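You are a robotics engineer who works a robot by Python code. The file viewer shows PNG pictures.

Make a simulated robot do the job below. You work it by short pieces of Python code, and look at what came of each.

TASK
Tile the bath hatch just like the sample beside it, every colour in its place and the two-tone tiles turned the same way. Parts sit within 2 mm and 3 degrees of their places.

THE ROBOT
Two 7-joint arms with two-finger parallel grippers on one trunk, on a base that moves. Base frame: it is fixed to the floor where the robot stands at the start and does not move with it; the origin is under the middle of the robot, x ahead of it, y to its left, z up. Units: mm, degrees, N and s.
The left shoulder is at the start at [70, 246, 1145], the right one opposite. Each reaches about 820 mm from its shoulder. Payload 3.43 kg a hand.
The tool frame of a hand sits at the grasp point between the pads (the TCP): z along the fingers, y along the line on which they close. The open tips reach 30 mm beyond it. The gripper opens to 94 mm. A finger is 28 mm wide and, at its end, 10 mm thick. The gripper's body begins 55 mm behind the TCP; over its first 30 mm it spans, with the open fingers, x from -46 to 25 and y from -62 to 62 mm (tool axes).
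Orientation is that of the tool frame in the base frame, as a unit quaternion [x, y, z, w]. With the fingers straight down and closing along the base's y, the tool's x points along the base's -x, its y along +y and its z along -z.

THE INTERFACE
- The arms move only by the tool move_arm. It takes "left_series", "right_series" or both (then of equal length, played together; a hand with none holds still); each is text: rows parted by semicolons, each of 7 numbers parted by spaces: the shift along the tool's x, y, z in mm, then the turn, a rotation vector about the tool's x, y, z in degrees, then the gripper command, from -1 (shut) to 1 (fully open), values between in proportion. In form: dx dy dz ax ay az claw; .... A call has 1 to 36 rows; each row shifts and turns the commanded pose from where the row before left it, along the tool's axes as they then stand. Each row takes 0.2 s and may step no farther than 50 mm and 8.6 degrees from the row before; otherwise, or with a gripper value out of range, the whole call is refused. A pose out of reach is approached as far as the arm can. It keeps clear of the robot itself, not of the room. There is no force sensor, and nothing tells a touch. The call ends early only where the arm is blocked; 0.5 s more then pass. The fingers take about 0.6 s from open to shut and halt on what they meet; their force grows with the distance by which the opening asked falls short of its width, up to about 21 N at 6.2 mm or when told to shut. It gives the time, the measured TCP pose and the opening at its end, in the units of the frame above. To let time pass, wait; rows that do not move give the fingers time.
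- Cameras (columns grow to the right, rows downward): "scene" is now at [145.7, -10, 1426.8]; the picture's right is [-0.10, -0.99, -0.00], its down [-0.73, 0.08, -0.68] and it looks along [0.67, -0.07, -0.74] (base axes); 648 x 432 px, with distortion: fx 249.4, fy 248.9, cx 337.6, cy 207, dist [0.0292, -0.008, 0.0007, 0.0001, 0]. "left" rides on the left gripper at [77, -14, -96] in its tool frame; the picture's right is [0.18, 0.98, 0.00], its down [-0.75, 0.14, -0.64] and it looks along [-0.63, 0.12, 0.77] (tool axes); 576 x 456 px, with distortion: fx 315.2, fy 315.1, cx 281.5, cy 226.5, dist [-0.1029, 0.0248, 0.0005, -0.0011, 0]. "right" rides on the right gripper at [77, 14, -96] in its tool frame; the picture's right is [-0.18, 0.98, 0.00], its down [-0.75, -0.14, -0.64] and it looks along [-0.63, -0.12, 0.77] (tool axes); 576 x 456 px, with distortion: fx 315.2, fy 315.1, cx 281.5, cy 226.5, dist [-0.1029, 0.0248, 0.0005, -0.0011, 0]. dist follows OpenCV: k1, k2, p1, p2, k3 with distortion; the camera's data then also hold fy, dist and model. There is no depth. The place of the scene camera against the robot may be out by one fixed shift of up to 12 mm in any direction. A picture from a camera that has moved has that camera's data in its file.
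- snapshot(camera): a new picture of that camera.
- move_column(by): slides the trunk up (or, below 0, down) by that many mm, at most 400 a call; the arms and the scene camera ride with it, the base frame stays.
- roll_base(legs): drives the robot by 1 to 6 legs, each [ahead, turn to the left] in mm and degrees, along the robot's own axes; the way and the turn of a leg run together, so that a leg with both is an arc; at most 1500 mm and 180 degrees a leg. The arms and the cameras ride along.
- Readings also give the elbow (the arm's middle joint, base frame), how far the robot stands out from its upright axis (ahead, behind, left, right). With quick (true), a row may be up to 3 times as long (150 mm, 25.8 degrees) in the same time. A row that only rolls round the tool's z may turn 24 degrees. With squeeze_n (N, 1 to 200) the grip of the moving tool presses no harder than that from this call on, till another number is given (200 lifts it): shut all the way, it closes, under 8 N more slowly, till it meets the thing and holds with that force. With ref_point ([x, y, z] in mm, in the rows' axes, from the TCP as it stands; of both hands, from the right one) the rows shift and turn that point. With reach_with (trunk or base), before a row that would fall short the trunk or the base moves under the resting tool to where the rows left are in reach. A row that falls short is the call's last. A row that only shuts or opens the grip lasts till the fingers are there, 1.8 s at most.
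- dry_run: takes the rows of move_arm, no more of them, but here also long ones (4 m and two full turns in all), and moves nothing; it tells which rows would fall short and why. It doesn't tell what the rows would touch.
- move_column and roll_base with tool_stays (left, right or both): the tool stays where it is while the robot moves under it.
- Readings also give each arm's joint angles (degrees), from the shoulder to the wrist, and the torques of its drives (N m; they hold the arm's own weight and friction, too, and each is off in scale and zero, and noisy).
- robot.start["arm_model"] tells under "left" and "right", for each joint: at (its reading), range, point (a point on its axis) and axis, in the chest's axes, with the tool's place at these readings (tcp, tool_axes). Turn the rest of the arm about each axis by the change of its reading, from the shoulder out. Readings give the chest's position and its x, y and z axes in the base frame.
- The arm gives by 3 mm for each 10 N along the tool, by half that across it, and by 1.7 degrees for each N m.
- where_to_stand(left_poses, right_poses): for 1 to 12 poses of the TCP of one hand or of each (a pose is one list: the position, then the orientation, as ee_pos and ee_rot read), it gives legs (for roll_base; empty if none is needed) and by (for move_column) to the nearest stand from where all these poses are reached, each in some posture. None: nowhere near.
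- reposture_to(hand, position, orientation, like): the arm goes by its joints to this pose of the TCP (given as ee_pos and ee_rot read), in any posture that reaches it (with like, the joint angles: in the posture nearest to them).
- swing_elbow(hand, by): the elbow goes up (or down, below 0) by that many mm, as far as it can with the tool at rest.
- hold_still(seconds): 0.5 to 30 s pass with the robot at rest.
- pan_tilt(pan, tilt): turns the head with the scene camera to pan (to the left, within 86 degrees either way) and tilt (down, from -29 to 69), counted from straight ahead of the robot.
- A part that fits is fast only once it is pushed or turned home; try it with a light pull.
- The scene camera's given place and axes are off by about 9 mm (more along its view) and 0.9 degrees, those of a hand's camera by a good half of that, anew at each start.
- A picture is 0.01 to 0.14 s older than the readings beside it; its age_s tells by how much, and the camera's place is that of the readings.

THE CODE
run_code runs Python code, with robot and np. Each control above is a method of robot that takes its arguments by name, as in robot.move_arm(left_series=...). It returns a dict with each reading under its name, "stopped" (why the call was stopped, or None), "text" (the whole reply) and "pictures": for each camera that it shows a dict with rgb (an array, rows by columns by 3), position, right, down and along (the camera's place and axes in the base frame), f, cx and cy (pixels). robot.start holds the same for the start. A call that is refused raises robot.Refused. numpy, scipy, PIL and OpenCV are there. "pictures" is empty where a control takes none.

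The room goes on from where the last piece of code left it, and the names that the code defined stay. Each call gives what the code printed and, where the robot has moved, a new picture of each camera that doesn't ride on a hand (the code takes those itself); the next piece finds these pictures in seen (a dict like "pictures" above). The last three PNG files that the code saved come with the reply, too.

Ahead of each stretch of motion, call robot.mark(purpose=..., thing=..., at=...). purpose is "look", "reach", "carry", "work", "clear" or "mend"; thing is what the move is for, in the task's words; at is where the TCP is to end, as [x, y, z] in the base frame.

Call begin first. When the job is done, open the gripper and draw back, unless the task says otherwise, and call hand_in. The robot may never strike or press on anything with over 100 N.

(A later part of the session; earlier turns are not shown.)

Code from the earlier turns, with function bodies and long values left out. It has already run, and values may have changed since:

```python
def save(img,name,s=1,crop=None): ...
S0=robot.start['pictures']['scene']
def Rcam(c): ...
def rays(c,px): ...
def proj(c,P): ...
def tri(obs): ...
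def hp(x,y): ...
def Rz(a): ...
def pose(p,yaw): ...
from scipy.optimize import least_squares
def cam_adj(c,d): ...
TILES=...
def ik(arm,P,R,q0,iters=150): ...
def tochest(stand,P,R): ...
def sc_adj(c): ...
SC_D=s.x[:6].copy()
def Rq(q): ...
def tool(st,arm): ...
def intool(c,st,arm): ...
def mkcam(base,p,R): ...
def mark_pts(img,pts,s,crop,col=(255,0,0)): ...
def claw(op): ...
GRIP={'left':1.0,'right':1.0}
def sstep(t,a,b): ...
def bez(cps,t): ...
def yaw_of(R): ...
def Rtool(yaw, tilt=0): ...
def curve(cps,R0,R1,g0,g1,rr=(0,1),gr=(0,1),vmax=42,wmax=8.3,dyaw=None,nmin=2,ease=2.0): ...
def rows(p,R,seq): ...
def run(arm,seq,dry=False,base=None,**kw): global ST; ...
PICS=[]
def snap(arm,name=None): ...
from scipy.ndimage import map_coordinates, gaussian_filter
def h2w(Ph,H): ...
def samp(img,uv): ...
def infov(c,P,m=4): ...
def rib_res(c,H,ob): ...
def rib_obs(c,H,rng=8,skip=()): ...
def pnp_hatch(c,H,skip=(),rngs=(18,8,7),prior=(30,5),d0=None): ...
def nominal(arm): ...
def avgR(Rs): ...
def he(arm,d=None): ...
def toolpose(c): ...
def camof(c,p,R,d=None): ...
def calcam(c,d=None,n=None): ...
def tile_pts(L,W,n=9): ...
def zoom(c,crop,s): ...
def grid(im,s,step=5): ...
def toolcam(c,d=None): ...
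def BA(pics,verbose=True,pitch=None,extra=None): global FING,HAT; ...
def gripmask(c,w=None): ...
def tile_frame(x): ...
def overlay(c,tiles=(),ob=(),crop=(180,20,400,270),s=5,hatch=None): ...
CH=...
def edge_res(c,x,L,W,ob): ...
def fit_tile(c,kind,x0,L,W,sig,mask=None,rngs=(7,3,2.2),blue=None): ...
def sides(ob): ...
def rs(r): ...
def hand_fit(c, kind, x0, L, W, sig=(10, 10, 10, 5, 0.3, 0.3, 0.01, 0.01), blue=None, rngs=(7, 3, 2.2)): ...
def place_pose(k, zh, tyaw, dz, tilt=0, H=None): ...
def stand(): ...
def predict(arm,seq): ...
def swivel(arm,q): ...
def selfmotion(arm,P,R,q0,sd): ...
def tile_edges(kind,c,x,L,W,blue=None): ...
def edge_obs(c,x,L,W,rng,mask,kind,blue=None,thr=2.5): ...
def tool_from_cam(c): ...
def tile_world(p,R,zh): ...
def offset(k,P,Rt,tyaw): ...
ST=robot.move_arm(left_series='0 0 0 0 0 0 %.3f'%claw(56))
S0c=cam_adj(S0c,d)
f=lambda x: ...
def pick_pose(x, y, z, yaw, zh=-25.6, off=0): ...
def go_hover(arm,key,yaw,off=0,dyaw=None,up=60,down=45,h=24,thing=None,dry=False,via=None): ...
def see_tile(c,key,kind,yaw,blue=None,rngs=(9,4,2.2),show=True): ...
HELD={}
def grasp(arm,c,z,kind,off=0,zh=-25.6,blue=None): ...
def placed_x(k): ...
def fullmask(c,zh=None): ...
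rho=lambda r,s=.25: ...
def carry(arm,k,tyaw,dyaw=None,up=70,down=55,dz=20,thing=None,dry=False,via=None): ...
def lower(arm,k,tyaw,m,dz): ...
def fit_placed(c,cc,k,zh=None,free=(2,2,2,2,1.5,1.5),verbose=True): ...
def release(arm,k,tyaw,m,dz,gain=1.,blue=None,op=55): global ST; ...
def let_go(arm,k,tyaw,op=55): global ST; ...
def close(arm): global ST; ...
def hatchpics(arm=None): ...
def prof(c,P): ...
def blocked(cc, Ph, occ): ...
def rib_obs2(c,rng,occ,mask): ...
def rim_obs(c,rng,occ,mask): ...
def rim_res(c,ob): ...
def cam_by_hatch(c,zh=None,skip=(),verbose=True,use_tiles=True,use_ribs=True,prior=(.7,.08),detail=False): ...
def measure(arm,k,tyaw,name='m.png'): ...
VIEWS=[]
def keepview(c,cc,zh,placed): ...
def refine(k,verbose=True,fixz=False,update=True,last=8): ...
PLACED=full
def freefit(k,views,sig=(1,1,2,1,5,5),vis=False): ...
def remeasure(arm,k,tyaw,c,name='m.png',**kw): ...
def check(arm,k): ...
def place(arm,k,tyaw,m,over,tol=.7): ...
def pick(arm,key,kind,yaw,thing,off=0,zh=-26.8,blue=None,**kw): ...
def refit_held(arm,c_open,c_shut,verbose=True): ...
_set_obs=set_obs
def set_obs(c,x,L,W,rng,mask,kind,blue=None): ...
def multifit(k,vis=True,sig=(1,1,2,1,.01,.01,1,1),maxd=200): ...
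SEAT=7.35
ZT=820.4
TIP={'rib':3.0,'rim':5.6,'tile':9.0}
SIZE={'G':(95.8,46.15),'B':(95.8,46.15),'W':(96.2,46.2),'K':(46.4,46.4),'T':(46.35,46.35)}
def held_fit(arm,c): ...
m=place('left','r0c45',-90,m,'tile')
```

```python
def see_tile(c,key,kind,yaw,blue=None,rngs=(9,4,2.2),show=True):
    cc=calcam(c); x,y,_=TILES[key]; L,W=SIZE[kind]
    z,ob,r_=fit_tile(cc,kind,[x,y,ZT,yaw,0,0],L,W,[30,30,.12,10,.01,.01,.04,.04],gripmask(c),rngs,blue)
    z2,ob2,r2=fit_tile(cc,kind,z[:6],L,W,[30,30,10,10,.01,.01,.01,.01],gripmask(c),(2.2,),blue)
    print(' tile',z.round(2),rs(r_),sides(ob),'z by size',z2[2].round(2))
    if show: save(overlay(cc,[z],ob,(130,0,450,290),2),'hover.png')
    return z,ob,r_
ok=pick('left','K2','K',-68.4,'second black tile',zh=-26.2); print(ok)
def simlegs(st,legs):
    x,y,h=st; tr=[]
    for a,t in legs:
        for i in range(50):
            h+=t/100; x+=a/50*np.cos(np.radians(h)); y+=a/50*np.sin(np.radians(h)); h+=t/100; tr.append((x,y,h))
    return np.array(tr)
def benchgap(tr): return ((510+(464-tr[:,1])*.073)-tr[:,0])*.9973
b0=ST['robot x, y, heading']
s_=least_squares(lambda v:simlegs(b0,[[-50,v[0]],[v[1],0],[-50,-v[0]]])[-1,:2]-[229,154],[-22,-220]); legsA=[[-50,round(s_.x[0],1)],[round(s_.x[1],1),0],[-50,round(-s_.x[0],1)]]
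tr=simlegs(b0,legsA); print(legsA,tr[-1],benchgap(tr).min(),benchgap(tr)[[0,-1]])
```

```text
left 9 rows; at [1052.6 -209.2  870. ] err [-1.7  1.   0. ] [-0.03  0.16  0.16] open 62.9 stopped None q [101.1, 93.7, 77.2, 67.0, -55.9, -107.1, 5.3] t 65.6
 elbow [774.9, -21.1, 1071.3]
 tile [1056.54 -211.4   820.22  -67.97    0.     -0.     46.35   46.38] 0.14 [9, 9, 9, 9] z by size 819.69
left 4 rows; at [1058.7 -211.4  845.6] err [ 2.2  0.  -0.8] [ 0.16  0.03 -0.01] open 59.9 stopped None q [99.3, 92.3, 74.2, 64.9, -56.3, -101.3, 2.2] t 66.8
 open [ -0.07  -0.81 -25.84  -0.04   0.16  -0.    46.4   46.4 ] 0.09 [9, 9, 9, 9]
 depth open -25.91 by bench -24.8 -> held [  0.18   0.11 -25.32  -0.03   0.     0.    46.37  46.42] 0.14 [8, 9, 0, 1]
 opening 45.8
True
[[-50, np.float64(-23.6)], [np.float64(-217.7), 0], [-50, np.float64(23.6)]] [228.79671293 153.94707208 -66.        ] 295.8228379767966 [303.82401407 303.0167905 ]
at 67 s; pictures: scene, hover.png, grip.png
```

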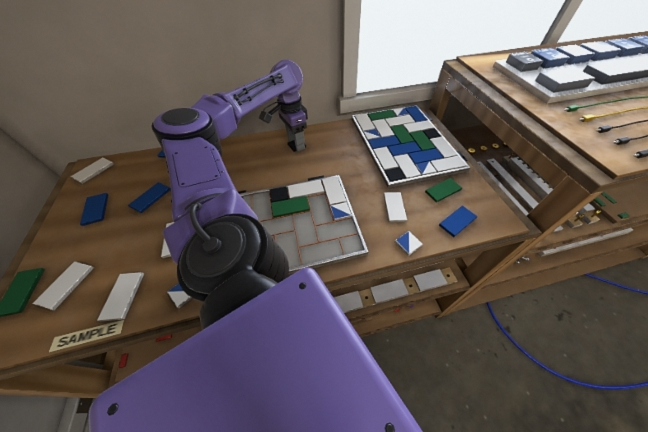

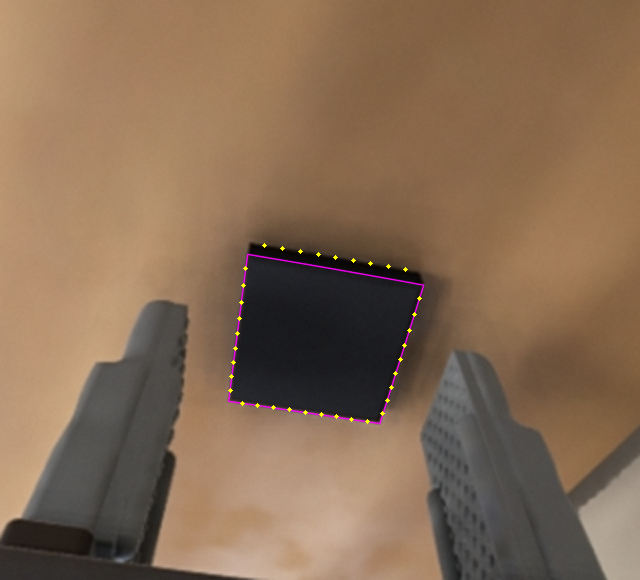

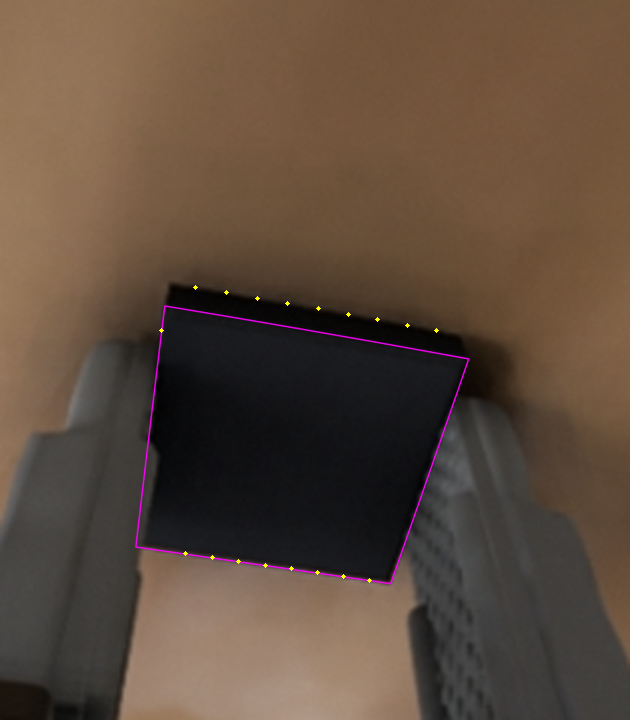

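```python
s_=least_squares(lambda v:simlegs(b0,[[-50,v[0]],[v[1],0],[0,-v[0]]])[-1,:2]-[228,154],[-22,-220]); legsA=[[-50.,float(round(s_.x[0],1))],[float(round(s_.x[1],1)),0.],[0.,float(round(-s_.x[0],1))]]
tr=simlegs(b0,legsA); print(legsA,tr[-1],benchgap(tr).min())
p,R=tool(ST,'left'); T=np.array([790,-285,905.])
seq=curve([p,p+[0,0,35],p+[0,0,70],T+[60,15,0],T],R,Rtool(-86),GRIP['left'],GRIP['left'],rr=(.15,1))
t=run('left',seq,dry=True); print(t)
robot.mark(purpose='carry',thing='black tile to its corner of the hatch',at=[644,-307,859])
if 'every row is in reach' in t:
    run('left',seq)
    ST=robot.roll_base(legs=legsA,tool_stays='left'); print(ST['text'])
```

```text
[[-50.0, -21.4], [-266.7, 0.0], [0.0, 21.4]] [227.76592057 154.00216451 -66.        ] 303.82437577492504
every row is in reach
left 10 rows; at [ 788.3 -284.5  905.2] err [-1.7  0.5  0.2] [-0.16 -0.17  0.13] open 45.8 stopped None q [100.9, 109.2, 84.7, 129.5, -49.9, -118.1, 40.5] t 70.1
clock: 74.6
left_ee_pos: [788.1, -285.0, 906.4]
left_ee_rot: [0.683, 0.731, 0.0, 0.001]
left_opening: 45.8
left_joint angles: [100.2, 125.2, 87.4, 130.5, -49.2, -121.3, 38.1]
left_joint torques: [1.81, -1.71, 8.42, 0.81, 0.26, 0.12, -0.06]
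left_elbow: [717.4, 41.3, 1049.5]
right_ee_pos: [11.5, -493.9, 1035.9]
right_ee_rot: [0.624, 0.781, -0.002, 0.0]
right_opening: 94.3
right_joint angles: [139.6, 90.6, 74.4, 139.2, -4.4, -146.2, 112.7]
right_joint torques: [5.75, -5.93, 6.17, -3.1, 0.02, 0.01, -0.02]
right_elbow: [-257.4, -351.3, 1088.3]
trunk travel left (down, up): [-655.0, 185.0]
robot x, y, heading: [245.1, -139.0, -77.3]
stands out: [351.0, 272.0, 573.0, 603.0]
chest position: [244.2, -139.6, 1075.0]
chest axes: [[0.2219, -0.9751, -0.0001], [0.9751, 0.2219, -0.0001], [0.0001, 0.0, 1.0]]
head pan, tilt: [55.1, 51.9]
stopped in leg 1: the robot was blocked (the scanner: something stands in the base's way); the commanded pose is now the measured one
at 75 s; pictures: scene
```

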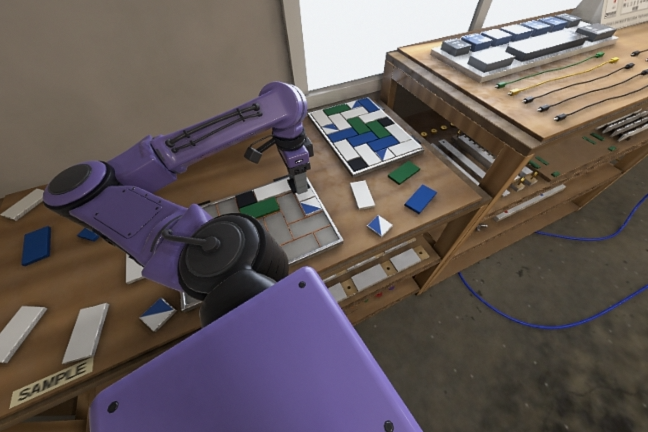

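```python
robot.mark(purpose='look',thing="what stands in the base's way",at=list(ST['left_ee_pos']))
ST=robot.pan_tilt(pan=86,tilt=62)
S5=robot.snapshot(camera='scene')['pictures']['scene']; save(S5['rgb'],'s.png',2)
Rr=robot.snapshot(camera='right')['pictures']['right']; save(Rr['rgb'],'r.png',1.5)
for nm,ps in (('W1',[pose([1049,403,846],-38)]),('W1+r4c6',[pose([1049,403,846],-38),pose([644,-307,860],-86)]),('B4',[pose([1085,176,846],77)]),('B1',[pose([886,341,846],10)])):
    print(nm,robot.where_to_stand(left_poses=ps)['text'])
```

```text
W1 legs: None
by: None
W1+r4c6 legs: None
by: None
B4 legs: None
by: None
B1 legs: [[-300.0, 0.0]]
by: 0.0
at 76 s; pictures: scene, s.png, r.png
```

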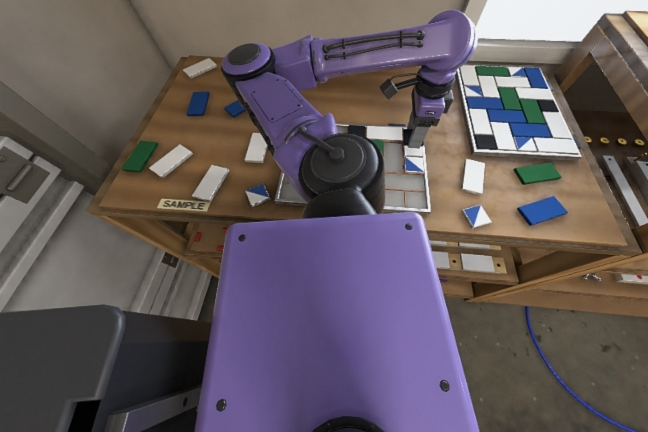

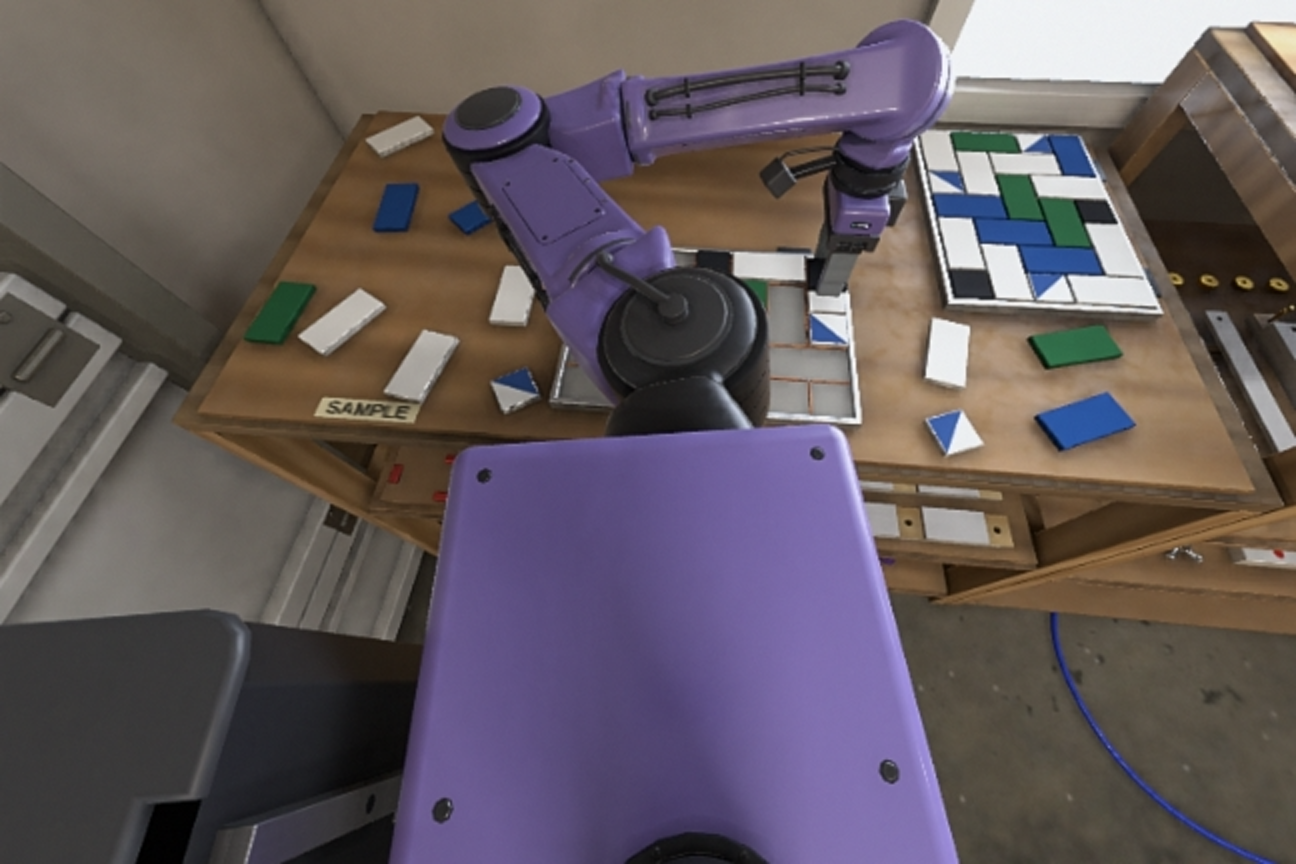

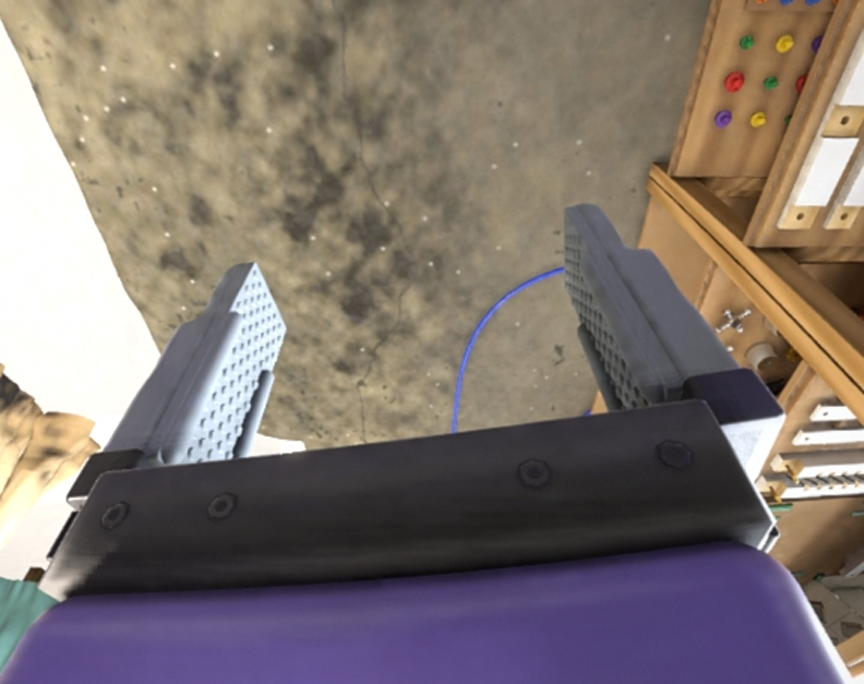

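```python
b0=ST['robot x, y, heading']
s_=least_squares(lambda v:simlegs(b0,[[-40,v[0]],[v[1],0],[0,-66-b0[2]-v[0]]])[-1,:2]-[227,154],[-10,-250]); v=s_.x.round(1)
legsA=[[-40.,float(v[0])],[float(v[1]),0.],[0.,float(round(-66-b0[2]-v[0],1))]]
tr=simlegs(b0,legsA); print(legsA,tr[-1],benchgap(tr).min())
robot.mark(purpose='carry',thing='black tile to its corner of the hatch',at=[644,-307,859])
ST=robot.roll_base(legs=legsA,tool_stays='left'); print(ST['text'])
```

```text
[[-40.0, -9.8], [-253.7, 0.0], [0.0, 21.1]] [226.84256051 153.95674353 -66.        ] 304.9649625993476
clock: 85.7
left_ee_pos: [791.7, -279.6, 904.9]
left_ee_rot: [0.675, 0.737, 0.002, 0.001]
left_opening: 45.8
left_joint angles: [99.2, 102.7, 85.5, 104.2, -52.0, -116.7, 44.1]
left_joint torques: [6.87, -1.83, 9.56, 0.74, 0.18, 0.2, -0.11]
left_elbow: [763.8, 53.0, 1068.5]
right_ee_pos: [-55.4, -236.2, 1037.3]
right_ee_rot: [0.684, 0.729, 0.0, 0.0]
right_opening: 94.3
right_joint angles: [139.3, 86.4, 73.1, 137.7, -9.3, -139.9, 107.0]
right_joint torques: [5.84, -6.08, 6.16, -3.43, -0.08, 0.08, -0.06]
right_elbow: [-303.1, -43.7, 1105.0]
trunk travel left (down, up): [-656.0, 184.0]
robot x, y, heading: [227.0, 76.2, -88.8]
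stands out: [430.0, 272.0, 616.0, 601.0]
chest position: [228.2, 76.4, 1075.5]
chest axes: [[0.0237, -0.9997, 0.0002], [0.9997, 0.0237, 0.0001], [-0.0001, 0.0002, 1.0]]
head pan, tilt: [85.8, 61.9]
stopped in leg 2: the robot was blocked (the scanner: something stands in the base's way); the commanded pose is now the measured one
at 86 s; pictures: scene
```

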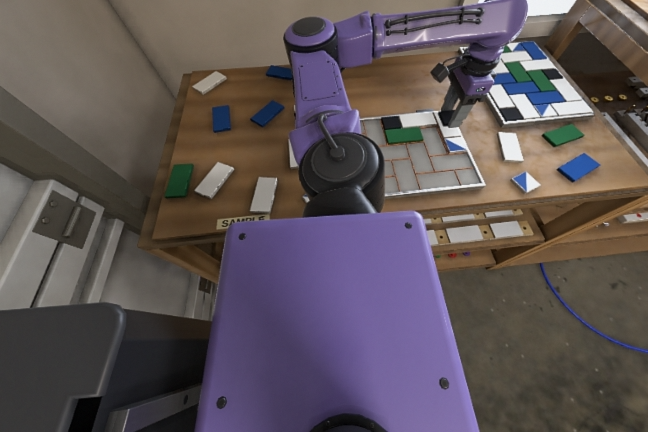

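```python
robot.mark(purpose='carry',thing='black tile to its corner of the hatch',at=[644,-307,859])
ST=robot.roll_base(legs=[[0,32]],tool_stays='left'); print(ST['text'])
sd=stand(); print('shoulder',Rz(sd[2])@[70,246,0]+[sd[0],sd[1],sd[3]])
```

```text
clock: 91.1
left_ee_pos: [789.6, -283.4, 905.4]
left_ee_rot: [0.678, 0.735, 0.003, 0.0]
left_opening: 45.8
left_joint angles: [95.7, 41.9, 84.8, 72.1, -50.3, -109.8, 37.2]
left_joint torques: [18.61, -0.53, 9.17, -0.29, 0.28, 0.13, -0.04]
left_elbow: [746.2, 47.7, 1091.7]
right_ee_pos: [149.1, -338.5, 1038.0]
right_ee_rot: [0.459, 0.889, 0.001, 0.002]
right_opening: 94.3
right_joint angles: [140.4, 85.9, 72.5, 137.4, -8.9, -139.6, 106.8]
right_joint torques: [6.87, -5.22, 6.48, -3.1, 0.08, -0.05, 0.02]
right_elbow: [-160.9, -303.3, 1102.0]
trunk travel left (down, up): [-653.0, 187.0]
robot x, y, heading: [225.6, 79.3, -57.1]
stands out: [667.0, 272.0, 485.0, 601.0]
chest position: [227.9, 77.0, 1071.9]
chest axes: [[0.5434, -0.8395, -0.0003], [0.8395, 0.5434, 0.0], [0.0002, -0.0003, 1.0]]
head pan, tilt: [85.8, 61.9]
shoulder [ 472.46869817  151.84752417 1071.9       ]
at 91 s; pictures: scene
```

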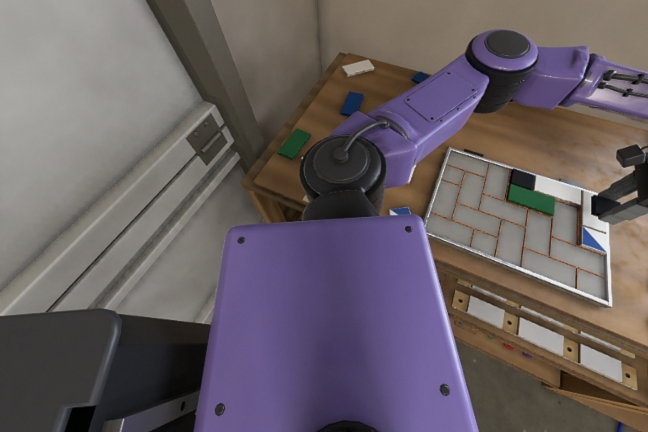

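```python
S6=robot.snapshot(camera='scene')['pictures']['scene']
z=HELD['left']['z'].copy(); z[4:6]=0
T,RT=place_pose('r4c6',z,-90,21); p,R=tool(ST,'left')
seq=curve([p,T+[30,5,35],T+[0,0,25],T],R,RT,GRIP['left'],GRIP['left'])
t=run('left',seq,dry=True); print(t)
if 'every row is in reach' in t:
    run('left',seq); m=measure('left','r4c6',-90)
```

```text
every row is in reach
left 6 rows; at [ 642.7 -306.2  873.6] err [-1.   0.4  2.1] [-0.08  0.08  0.05] open 45.8 stopped None q [95.4, 35.3, 81.1, 88.5, -54.0, -101.4, 55.5] t 92.9
 in hand moved [ 0.05 -0.09 -0.   -0.  ] 0.09 [8, 9, 0, 1] 
 hatch fit [ 0.53  0.59 -0.28  0.04  0.   -0.02] ribs 37/0.13 rim 16/0.77 tiles 33/0.18
 OFFSET [ 0.62  0.59 22.51  0.08] lean [-0.04 -0.1 ] tips 17.84
at 93 s; pictures: scene, m.png
```

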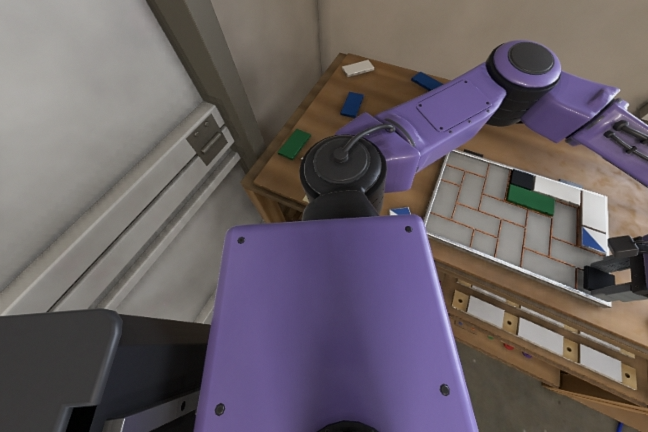

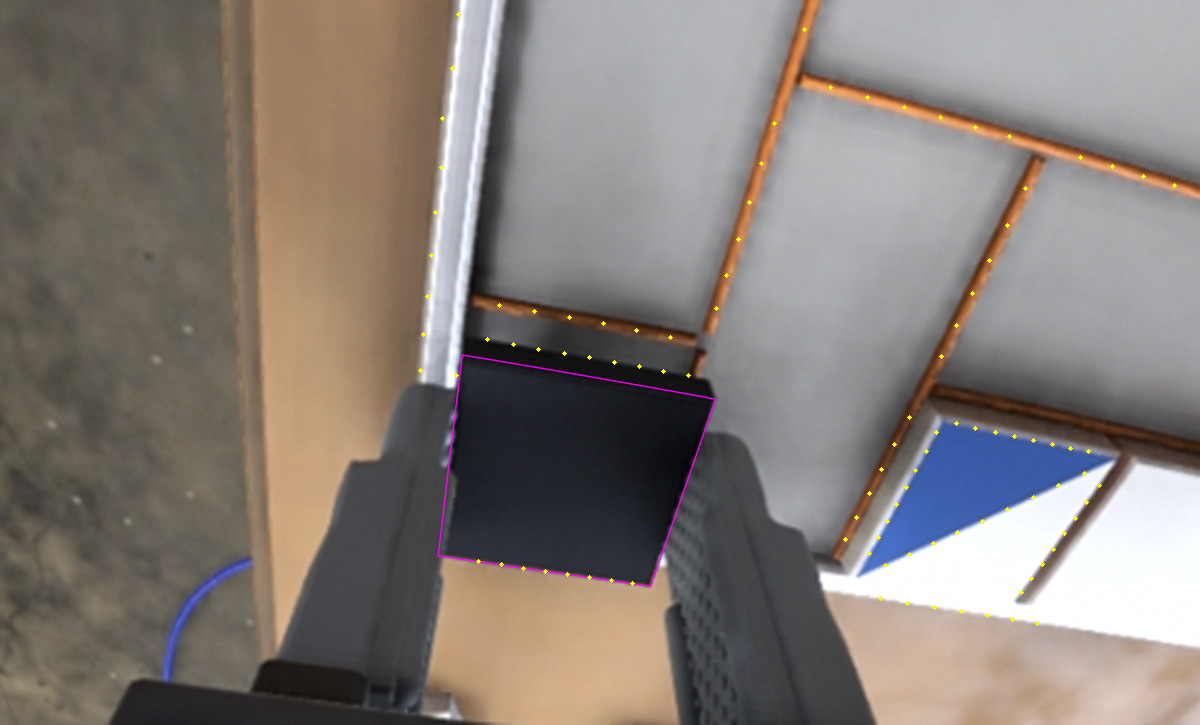

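```python
D=[]
for v in VIEWS:
    ro=rim_obs(v['cc'],2.5,v['placed'],v['mask'])
    for n in ((1,0),(-1,0),(0,1),(0,-1)):
        q_=[(o[3],o[4]) for o in ro if tuple(o[1][:2])==n]
        if len(q_)>3: D.append((n[0],n[1],np.median([a for a,b in q_]),q_[0][1]))
D=np.array(D); print(D[np.argsort(D[:,3])].round(2).tolist())
m=place('left','r4c6',-90,m,'rim')
```

```text
[[0.0, -1.0, 0.03, 0.1], [-1.0, 0.0, -0.29, 0.1], [0.0, -1.0, -0.04, 0.1], [0.0, -1.0, -0.01, 0.1], [0.0, -1.0, 0.0, 0.1], [0.0, -1.0, 0.01, 0.1], [0.0, -1.0, -0.04, 0.11], [0.0, -1.0, -0.01, 0.11], [0.0, -1.0, 0.03, 0.11], [1.0, 0.0, 0.23, 0.32], [1.0, 0.0, 0.02, 0.34], [1.0, 0.0, -0.08, 0.34], [1.0, 0.0, 0.02, 0.73], [1.0, 0.0, -0.24, 0.77], [0.0, -1.0, 0.21, 0.77], [1.0, 0.0, -0.2, 0.84], [1.0, 0.0, -0.2, 0.84], [1.0, 0.0, -0.08, 0.84], [1.0, 0.0, 0.01, 1.01]]
left 4 rows; at [ 643.9 -306.3  860.7] err [ 0.2  0.3 -0. ] [-0.08  0.08  0.05] open 45.8 stopped None q [94.8, 35.1, 80.8, 88.4, -54.8, -100.5, 55.1] t 93.9
 in hand moved [-0.72 -0.04  0.   -0.12] 0.95 [8, 9, 1, 1] SLIP?
 hatch fit [-0.51  0.53  0.3   0.03 -0.01 -0.03] ribs 30/0.05 rim 12/0.47 tiles 29/0.21
 OFFSET [ 0.15  0.18 10.22  0.12] lean [-0.03 -0.08] tips 5.54
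 hatch fit [-0.47  0.41 -0.    0.02 -0.02 -0.05] ribs 35/0.11 rim 19/0.27 tiles 28/0.29
 tips 4.77 opening 54.7
 placed r4c6 [-0.    0.44  7.26  0.09] tilt [ 0.04 -0.02] 0.09 [9, 0, 0, 0]
 refined r4c6 [-0.    0.42  7.35  0.01] views 1 res 0.19
at 95 s; pictures: scene, m2.png, rel.png
```

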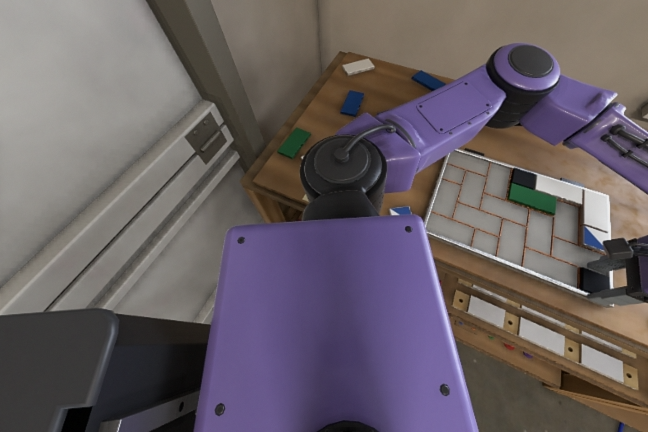

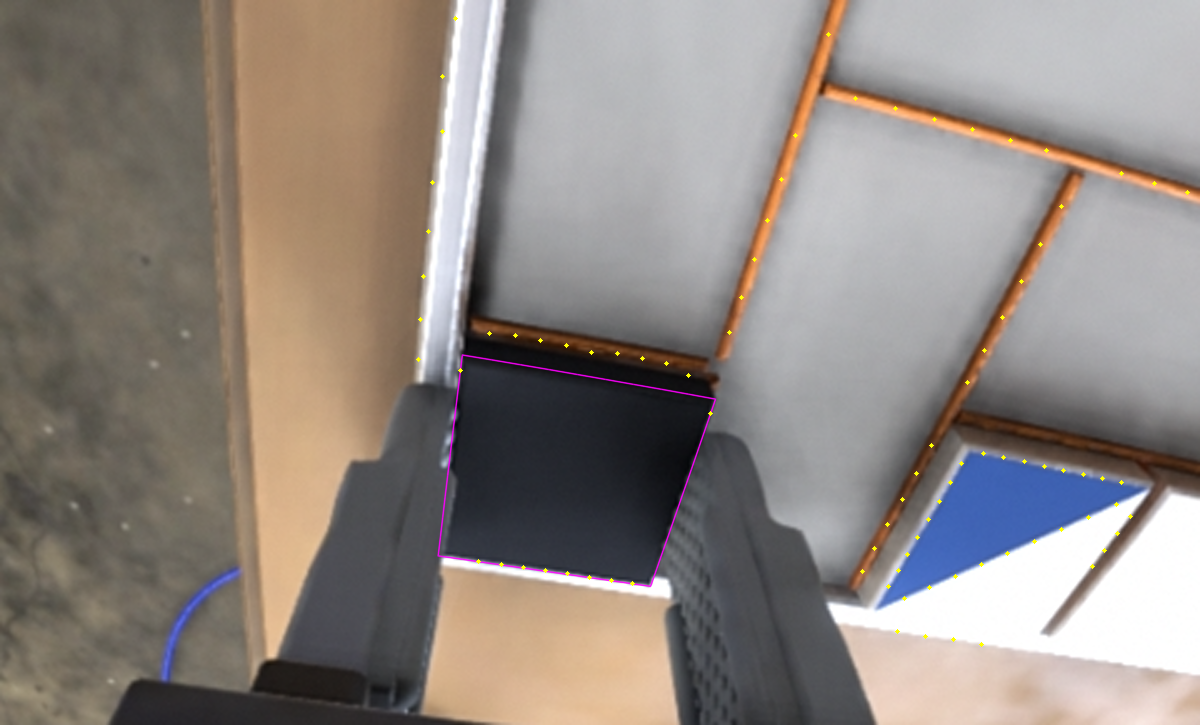

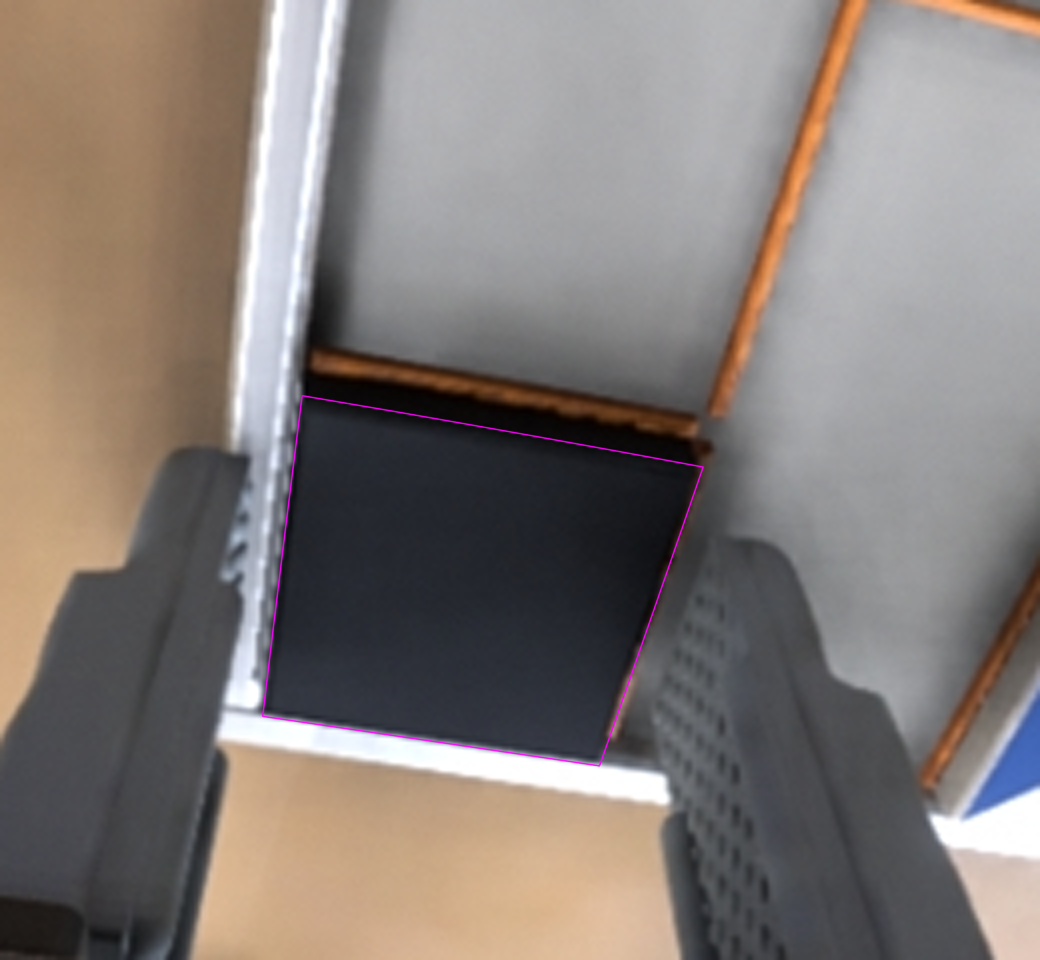

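```python
ok=pick('left','B4','B',-103.4,'blue tile by the wall',off=13,zh=-26.3); print(ok)
if ok: m=carry('left','r0c01',-90,thing='blue tile to its place in the hatch')
```

```text
left 18 rows; at [1083.1  162.8  872. ] err [ 0.7 -0.8  2. ] [ 0.16 -0.02  0.  ] open 63.8 stopped None q [91.8, 77.3, 84.0, 36.1, -52.7, -106.5, -53.8] t 98.7
 elbow [752.4, 225.9, 1072.6]
 tile [1089.41  177.22  820.28 -107.24    0.     -0.     95.75   46.21] 0.21 [9, 9, 19, 19] z by size 820.21
left 4 rows; at [1086.1  165.6  846.4] err [ 0.5  0.8 -0.2] [-0.09 -0.07 -0.01] open 59.5 stopped None q [88.0, 76.2, 82.7, 33.9, -51.0, -101.6, -61.3] t 100.0
 open [-14.28  -0.1  -26.08   0.05   0.07  -0.11  95.8   46.15] 0.2 [9, 16, 19, 19]
 depth open -26.13 by bench -26.17 -> held [-13.82  -0.07 -25.55   0.07  -0.    -0.    95.81  46.27] 0.11 [8, 17, 8, 9]
 opening 45.8
True
left 11 rows; at [823.5 -33.3 870.6] err [-1.1 -0.7 -0.1] [-0.07 -0.25 -0.25] open 45.8 stopped None q [99.1, 91.0, 79.1, 112.7, -57.0, -107.0, 26.7] t 103.2
 elbow [727.8, 291.7, 1069.2]
 in hand moved [-0.15  0.08  0.   -0.03] 1.17 [2, 18, 0, 8] 
 hatch fit [-0.02  0.07  0.56  0.   -0.05 -0.03] ribs 62/0.08 rim 4/0.06 tiles 0
 OFFSET [-0.66 -0.73 20.41 -0.23] lean [ 0.25 -0.06] tips 15.98
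at 103 s; pictures: scene, hover.png, grip.png, m.png
```

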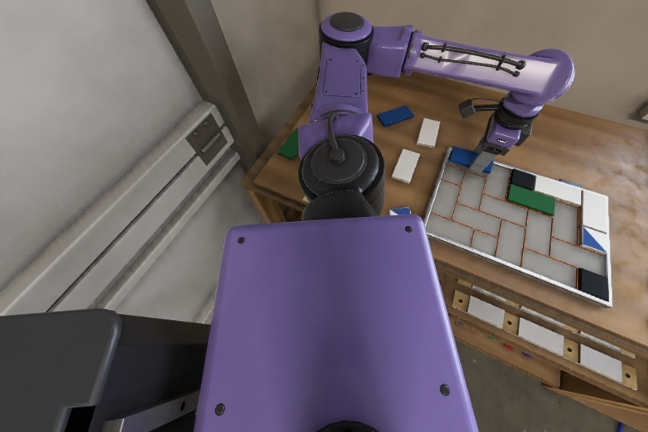

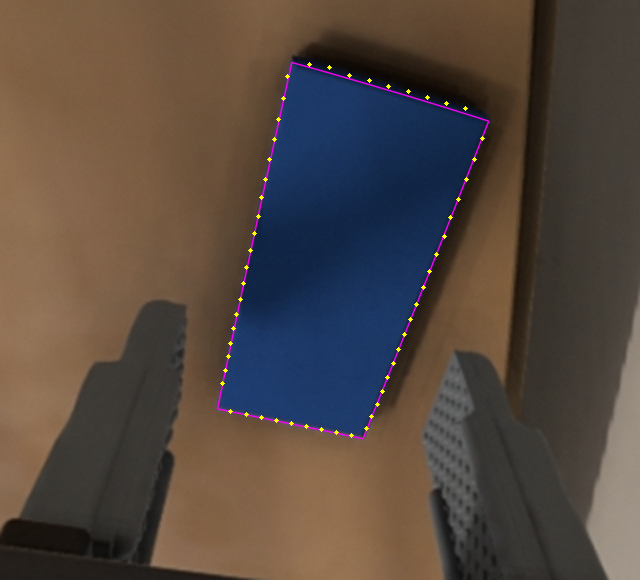

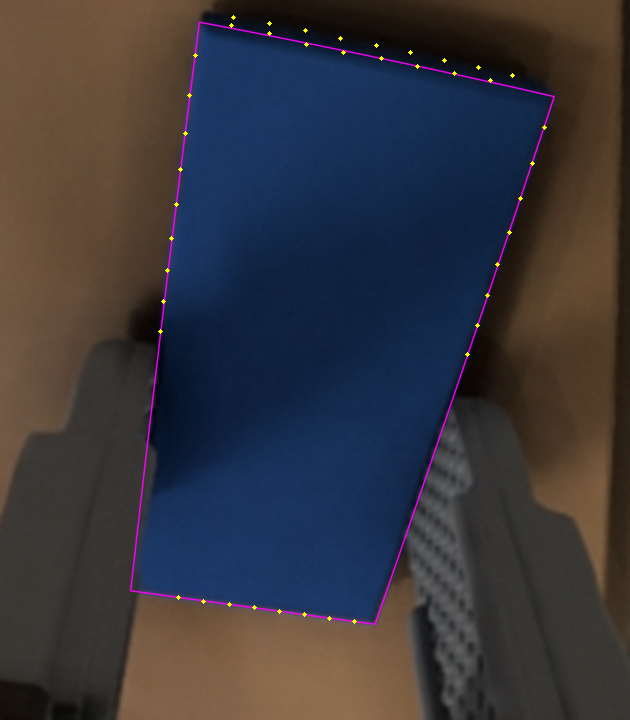

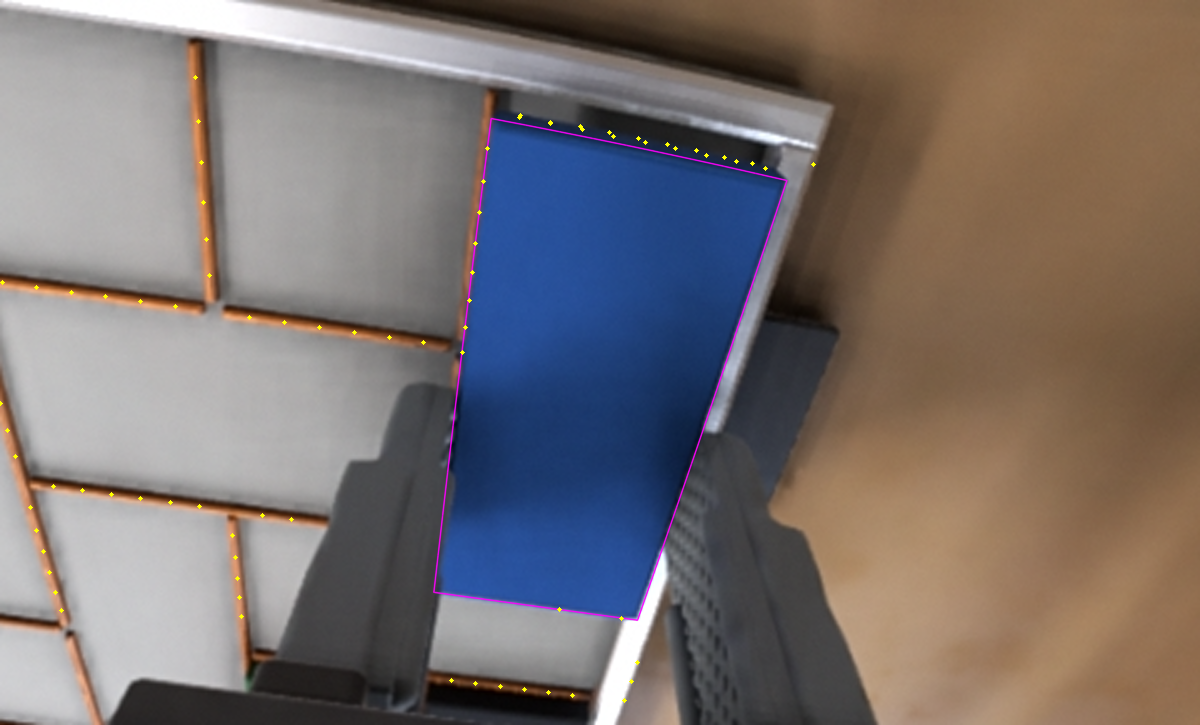

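```python
import inspect
def edge_obs(c,x,L,W,rng,mask,kind,blue=None,thr=2.5):
    p,R=tile_frame(x); offs=np.arange(-rng,rng+.01,.1); out=[]
    for fr,off,n,ch,mode in tile_edges(kind,c,x,L,W,blue):
        a=fr*[L/2,W/2,1]+off; t=np.cross([0,0,1],n)
        P=np.array([(a+offs[:,None]*n+t*e)@R.T+p for e in (-1.5,-.75,0,.75,1.5)])
        if not infov(c,P[2,[0,-1]],2).all(): continue
        v,uv=prof(c,P); iu=uv.round().astype(int)
        if mask is not None and mask[iu[:,1],iu[:,0]].any(): continue
        pxs=np.linalg.norm(uv[-1]-uv[0])/(2*rng); k=max(1,int(round(1/(pxs*.1))))
        val=gaussian_filter(CH[ch](v),.5*k,mode='nearest'); g=-np.gradient(val)*k
        pk=[i for i in range(2,len(g)-2) if g[i]>=g[i-1] and g[i]>g[i+1] and g[i]>thr]
        at=lambda i:val[int(np.clip(i,0,len(val)-1))]; lim=max(9,.22*val.max())
        if ch in 'GB' and mode=='sil': pk=[i for i in pk if at(i-1.5*k)>9 and at(i+2*k)<lim]
        elif mode=='top': pk=[i for i in pk if at(i+1.5*k)>lim+3 and g[i]>5][-1:]
        elif ch=='W': pk=[i for i in pk if g[i]>.4*g.max()][:1]
        if not pk: continue
        i=max(pk,key=lambda i:g[i]); lo=i; hi=i
        while lo>0 and g[lo-1]>.6*g[i] and g[lo-1]<=g[lo]: lo-=1
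        while hi<len(g)-1 and g[hi+1]>.6*g[i] and g[hi+1]<=g[hi]: hi+=1
        w=g[lo:hi+1]-.6*g[i]; m_=(w*offs[lo:hi+1]).sum()/w.sum()
        out.append((fr,n,proj(c,(a+m_*n)@R.T+p)[0],off,g[i]))
    return out
held_fit('left',m['c'])
m=place('left','r0c01',-90,m,'rim')
# the post and doors on the left wall
S5b=sc_adj(S5); S6b=sc_adj(S6)
for nm,pa,pb in (('door top corner',(8,135),(211,104)),): print(nm,tri([(S5b,pa),(S6b,pb)]))
print(tri([(S0c,hp(195,440)),(S6b,(211,104))]))
save(np.hstack([zoom(S6,(130,0,290,200),3),zoom(S0,(40,130,200,330),3)]),'a.png')
```

```text
in hand moved [ 0.17  0.1  -0.    0.2 ] 0.18 [9, 18, 2, 8] 
left 3 rows; at [824.7 -33.4 860.7] err [ 0.1 -0.8 -0. ] [-0.01  0.32  0.23] open 45.8 stopped None q [98.4, 90.6, 78.1, 112.0, -58.0, -105.2, 25.9] t 104.2
 in hand moved [ 0.14 -0.12 -0.    0.14] 0.15 [8, 8, 8, 9] 
 hatch fit [ 0.08  0.24  0.36 -0.   -0.04 -0.08] ribs 52/0.10 rim 6/0.35 tiles 0
 OFFSET [-0.32 -0.66 10.18  0.26] lean [-0.29  0.03] tips 5.71
left 2 rows; at [824.2 -32.9 860.3] err [-0.4 -0.3 -0.6] [-0.01  0.16  0.16] open 45.8 stopped None q [98.4, 90.8, 78.0, 112.2, -58.2, -105.0, 25.8] t 104.6
 in hand moved [ 0.13 -0.06 -0.    0.1 ] 0.15 [8, 8, 8, 9] 
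 hatch fit [ 0.22  0.19  0.3   0.01 -0.03  0.  ] ribs 52/0.12 rim 5/0.46 tiles 0
 OFFSET [-0.68 -0.34  9.2   0.14] lean [-0.22  0.05] tips 4.74
 hatch fit [ 0.15 -0.44 -0.1  -0.03 -0.06  0.01] ribs 44/0.08 rim 8/0.46 tiles 0
 tips 4.83 opening 55.1
 placed r0c01 [-0.38 -0.03  8.08  0.06] tilt [ 0.46 -0.26] 0.15 [9, 9, 17, 9]
 refined r0c01 [-0.26 -0.28  7.35  0.05] views 1 res 0.25
Traceback (most recent call last):
  File "code64", line 28, in <module>
    S5b=sc_adj(S5); S6b=sc_adj(S6)
  File "code10", line 4, in sc_adj
    d=s.x[:6].copy(); d[:3]=Rcam(c)@Rcam(S0).T@d[:3]; return cam_adj(c,d)
      ^^^
AttributeError: 'str' object has no attribute 'x'
at 105 s; pictures: scene, m2.png, rel.png
```

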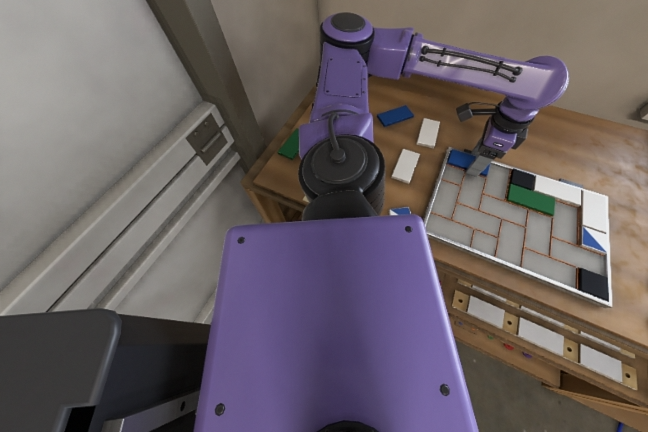

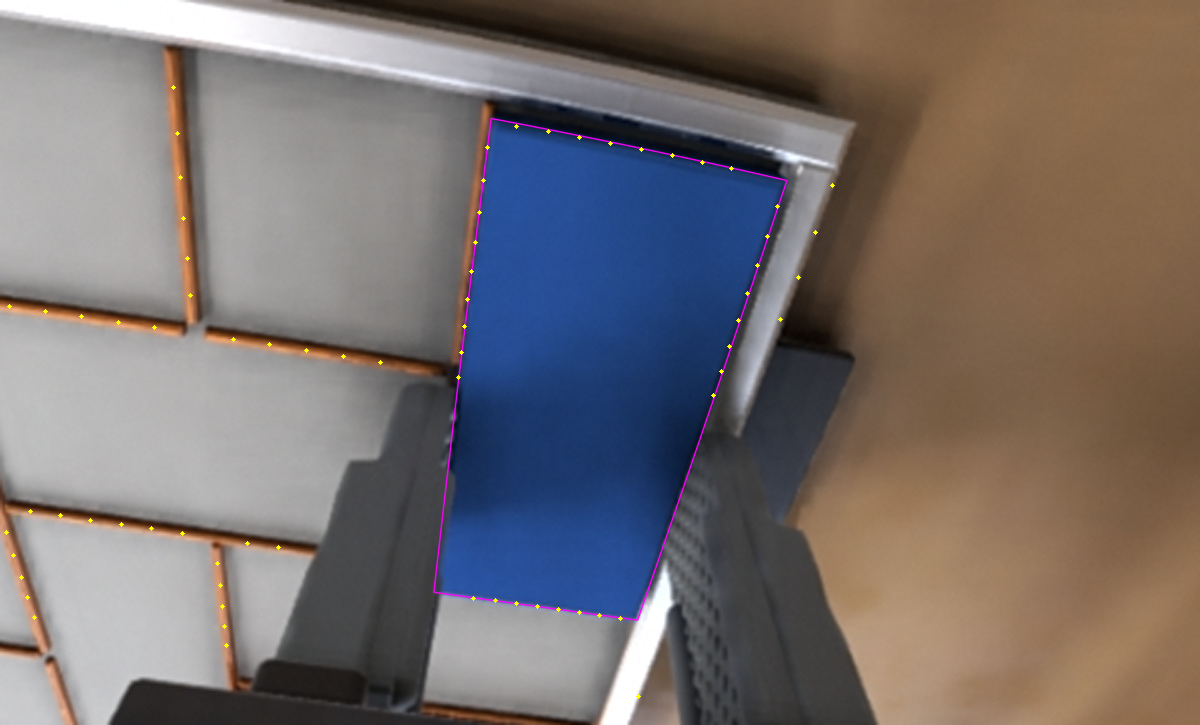

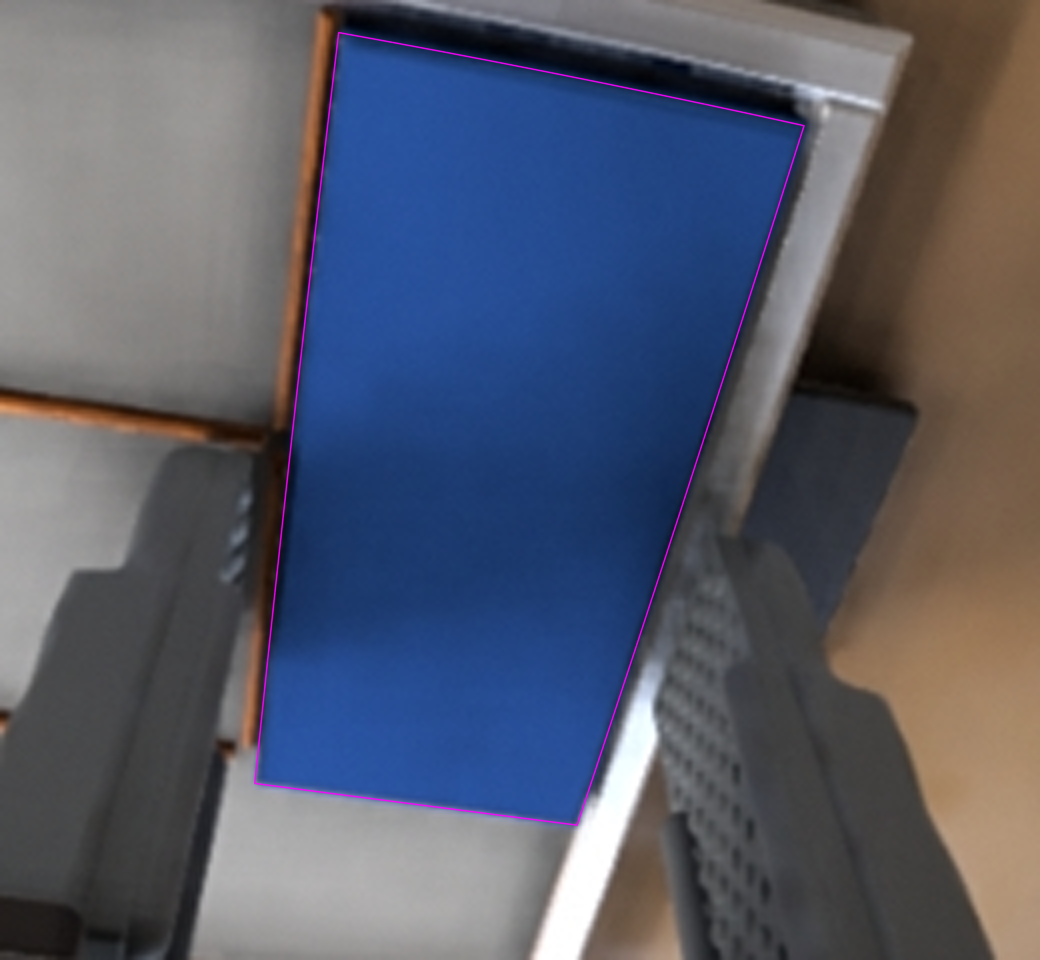

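```python
def sc_adj(c):
    d=SC_D.copy(); d[:3]=Rcam(c)@Rcam(S0).T@d[:3]; return cam_adj(c,d)
S5b=sc_adj(S5); S6b=sc_adj(S6)
print('door corner',tri([(S0c,hp(195,440)),(S6b,(211,104))]))
save(np.hstack([zoom(S6,(130,0,290,200),3),zoom(S0,(40,130,200,330),3)]),'a.png')
az=lambda c,p:np.degrees(np.arctan2(*rays(c,p)[:,1::-1].T)).round(1)
print(S6b['position'],az(S6b,[(148,0),(200,90),(172,0),(240,140),(196,0),(260,155)]))
print(S0c['position'],az(S0c,[(60,152),(100,205),(80,147),(155,255)]))
```

```text
door corner (array([563.58746894, 508.89770207, 980.99392294]), [np.float64(0.32087430299756364), np.float64(0.320874302997457)])
[ 316.29960074   74.34444297 1336.9796217 ] [61.1 61.  57.8 58.1 54.2 54.7]
[ 139.62396947   -4.54180104 1430.48681337] [46.9 48.4 44.4 48. ]
at 105 s; pictures: a.png
```

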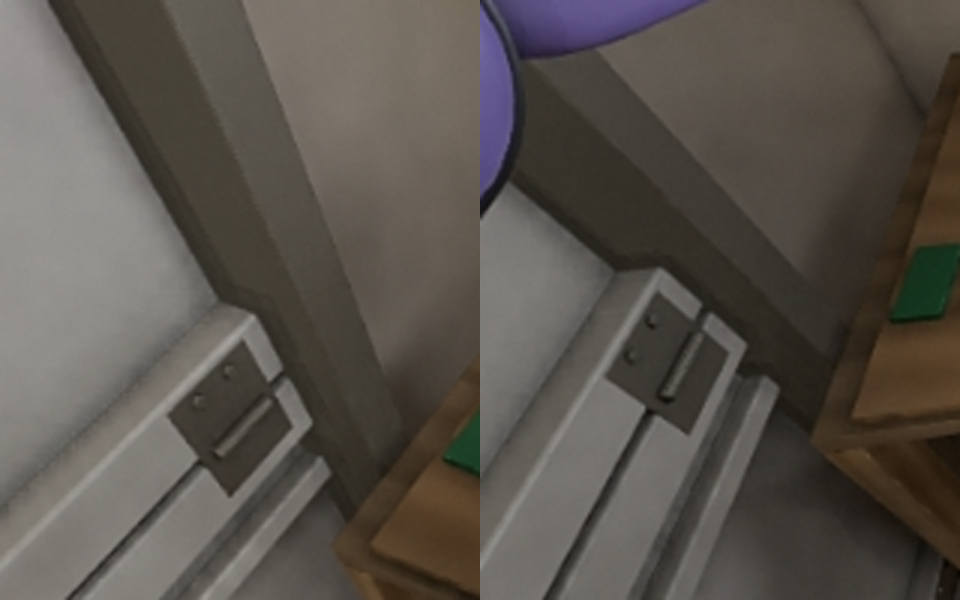

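```python
def shoulder(arm):
    sd=stand(); return Rz(sd[2])@[70,246 if arm=='left' else -246,0]+[sd[0],sd[1],sd[3]]
def elbow_out(arm,P,S=None):
    S=shoulder(arm) if S is None else np.array(S); v=P+[0,0,190]-S; D=np.linalg.norm(v); a=min(291,(291**2-336**2+D*D)/(2*D)); h=np.sqrt(291**2-a*a)
    n=np.cross([0,0,1],v); n/=np.linalg.norm(n)
    return S+v/D*a+n*h*(1 if arm=='left' else -1),D
def elbow_report(arm,seq):
    E=[elbow_out(arm,s_[0]) for s_ in seq]; i=int(np.argmax([e[0][1] for e in E]))
    print(' worst elbow',E[i][0].round(),'wrist distance %.0f..%.0f'%(min(e[1] for e in E),max(e[1] for e in E))); return E[i][0][1]
def place(arm,k,tyaw,m,over,tol=.85):
    dz=max(SEAT+.6,TIP[over]+30+m['z'][2]); m=lower(arm,k,tyaw,m,dz)
    half=HELD[arm]['z'][6]/2
    err=lambda m:np.abs(m['e'][:2]).max()+np.radians(abs(m['e'][3]))*half*.5
    if err(m)>tol or m['e'][2]>dz+1.5:
        m=release(arm,k,tyaw,m,max(dz,m['e'][2]-1.5) if m['e'][2]>dz+.5 else m['e'][2],gain=1)
    if err(m)<tol+.15: let_go(arm,k,tyaw); return None
    print('NOT RELEASED'); return m
print(elbow_out('left',np.array(ST['left_ee_pos'])),ST['left_elbow'])
x,y,_=TILES['W1']; G=pick_pose(x,y,ZT,-38.4,off=-28); T=G+[0,0,24]; p,R=tool(ST,'left')
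seqW1=curve([p,p+[0,0,36],p+[0,0,60],[1130,0,900],[1085,260,905],T+[0,0,45],T],R,Rtool(-38.4),GRIP['left'],claw(64),rr=(.2,.95),gr=(.3,.8))
print(G,len(seqW1)); elbow_report('left',seqW1); print(run('left',seqW1,dry=True))
```

```text
(array([ 727.87074755,  289.95733407, 1063.44652541]), np.float64(397.65724134105443)) [729.0, 287.9, 1072.8]
[1026.97162541  420.17525799  846.        ] 17
 worst elbow [ 704.  327. 1067.] wrist distance 398..617
every row is in reach
at 105 s; pictures: scene
```

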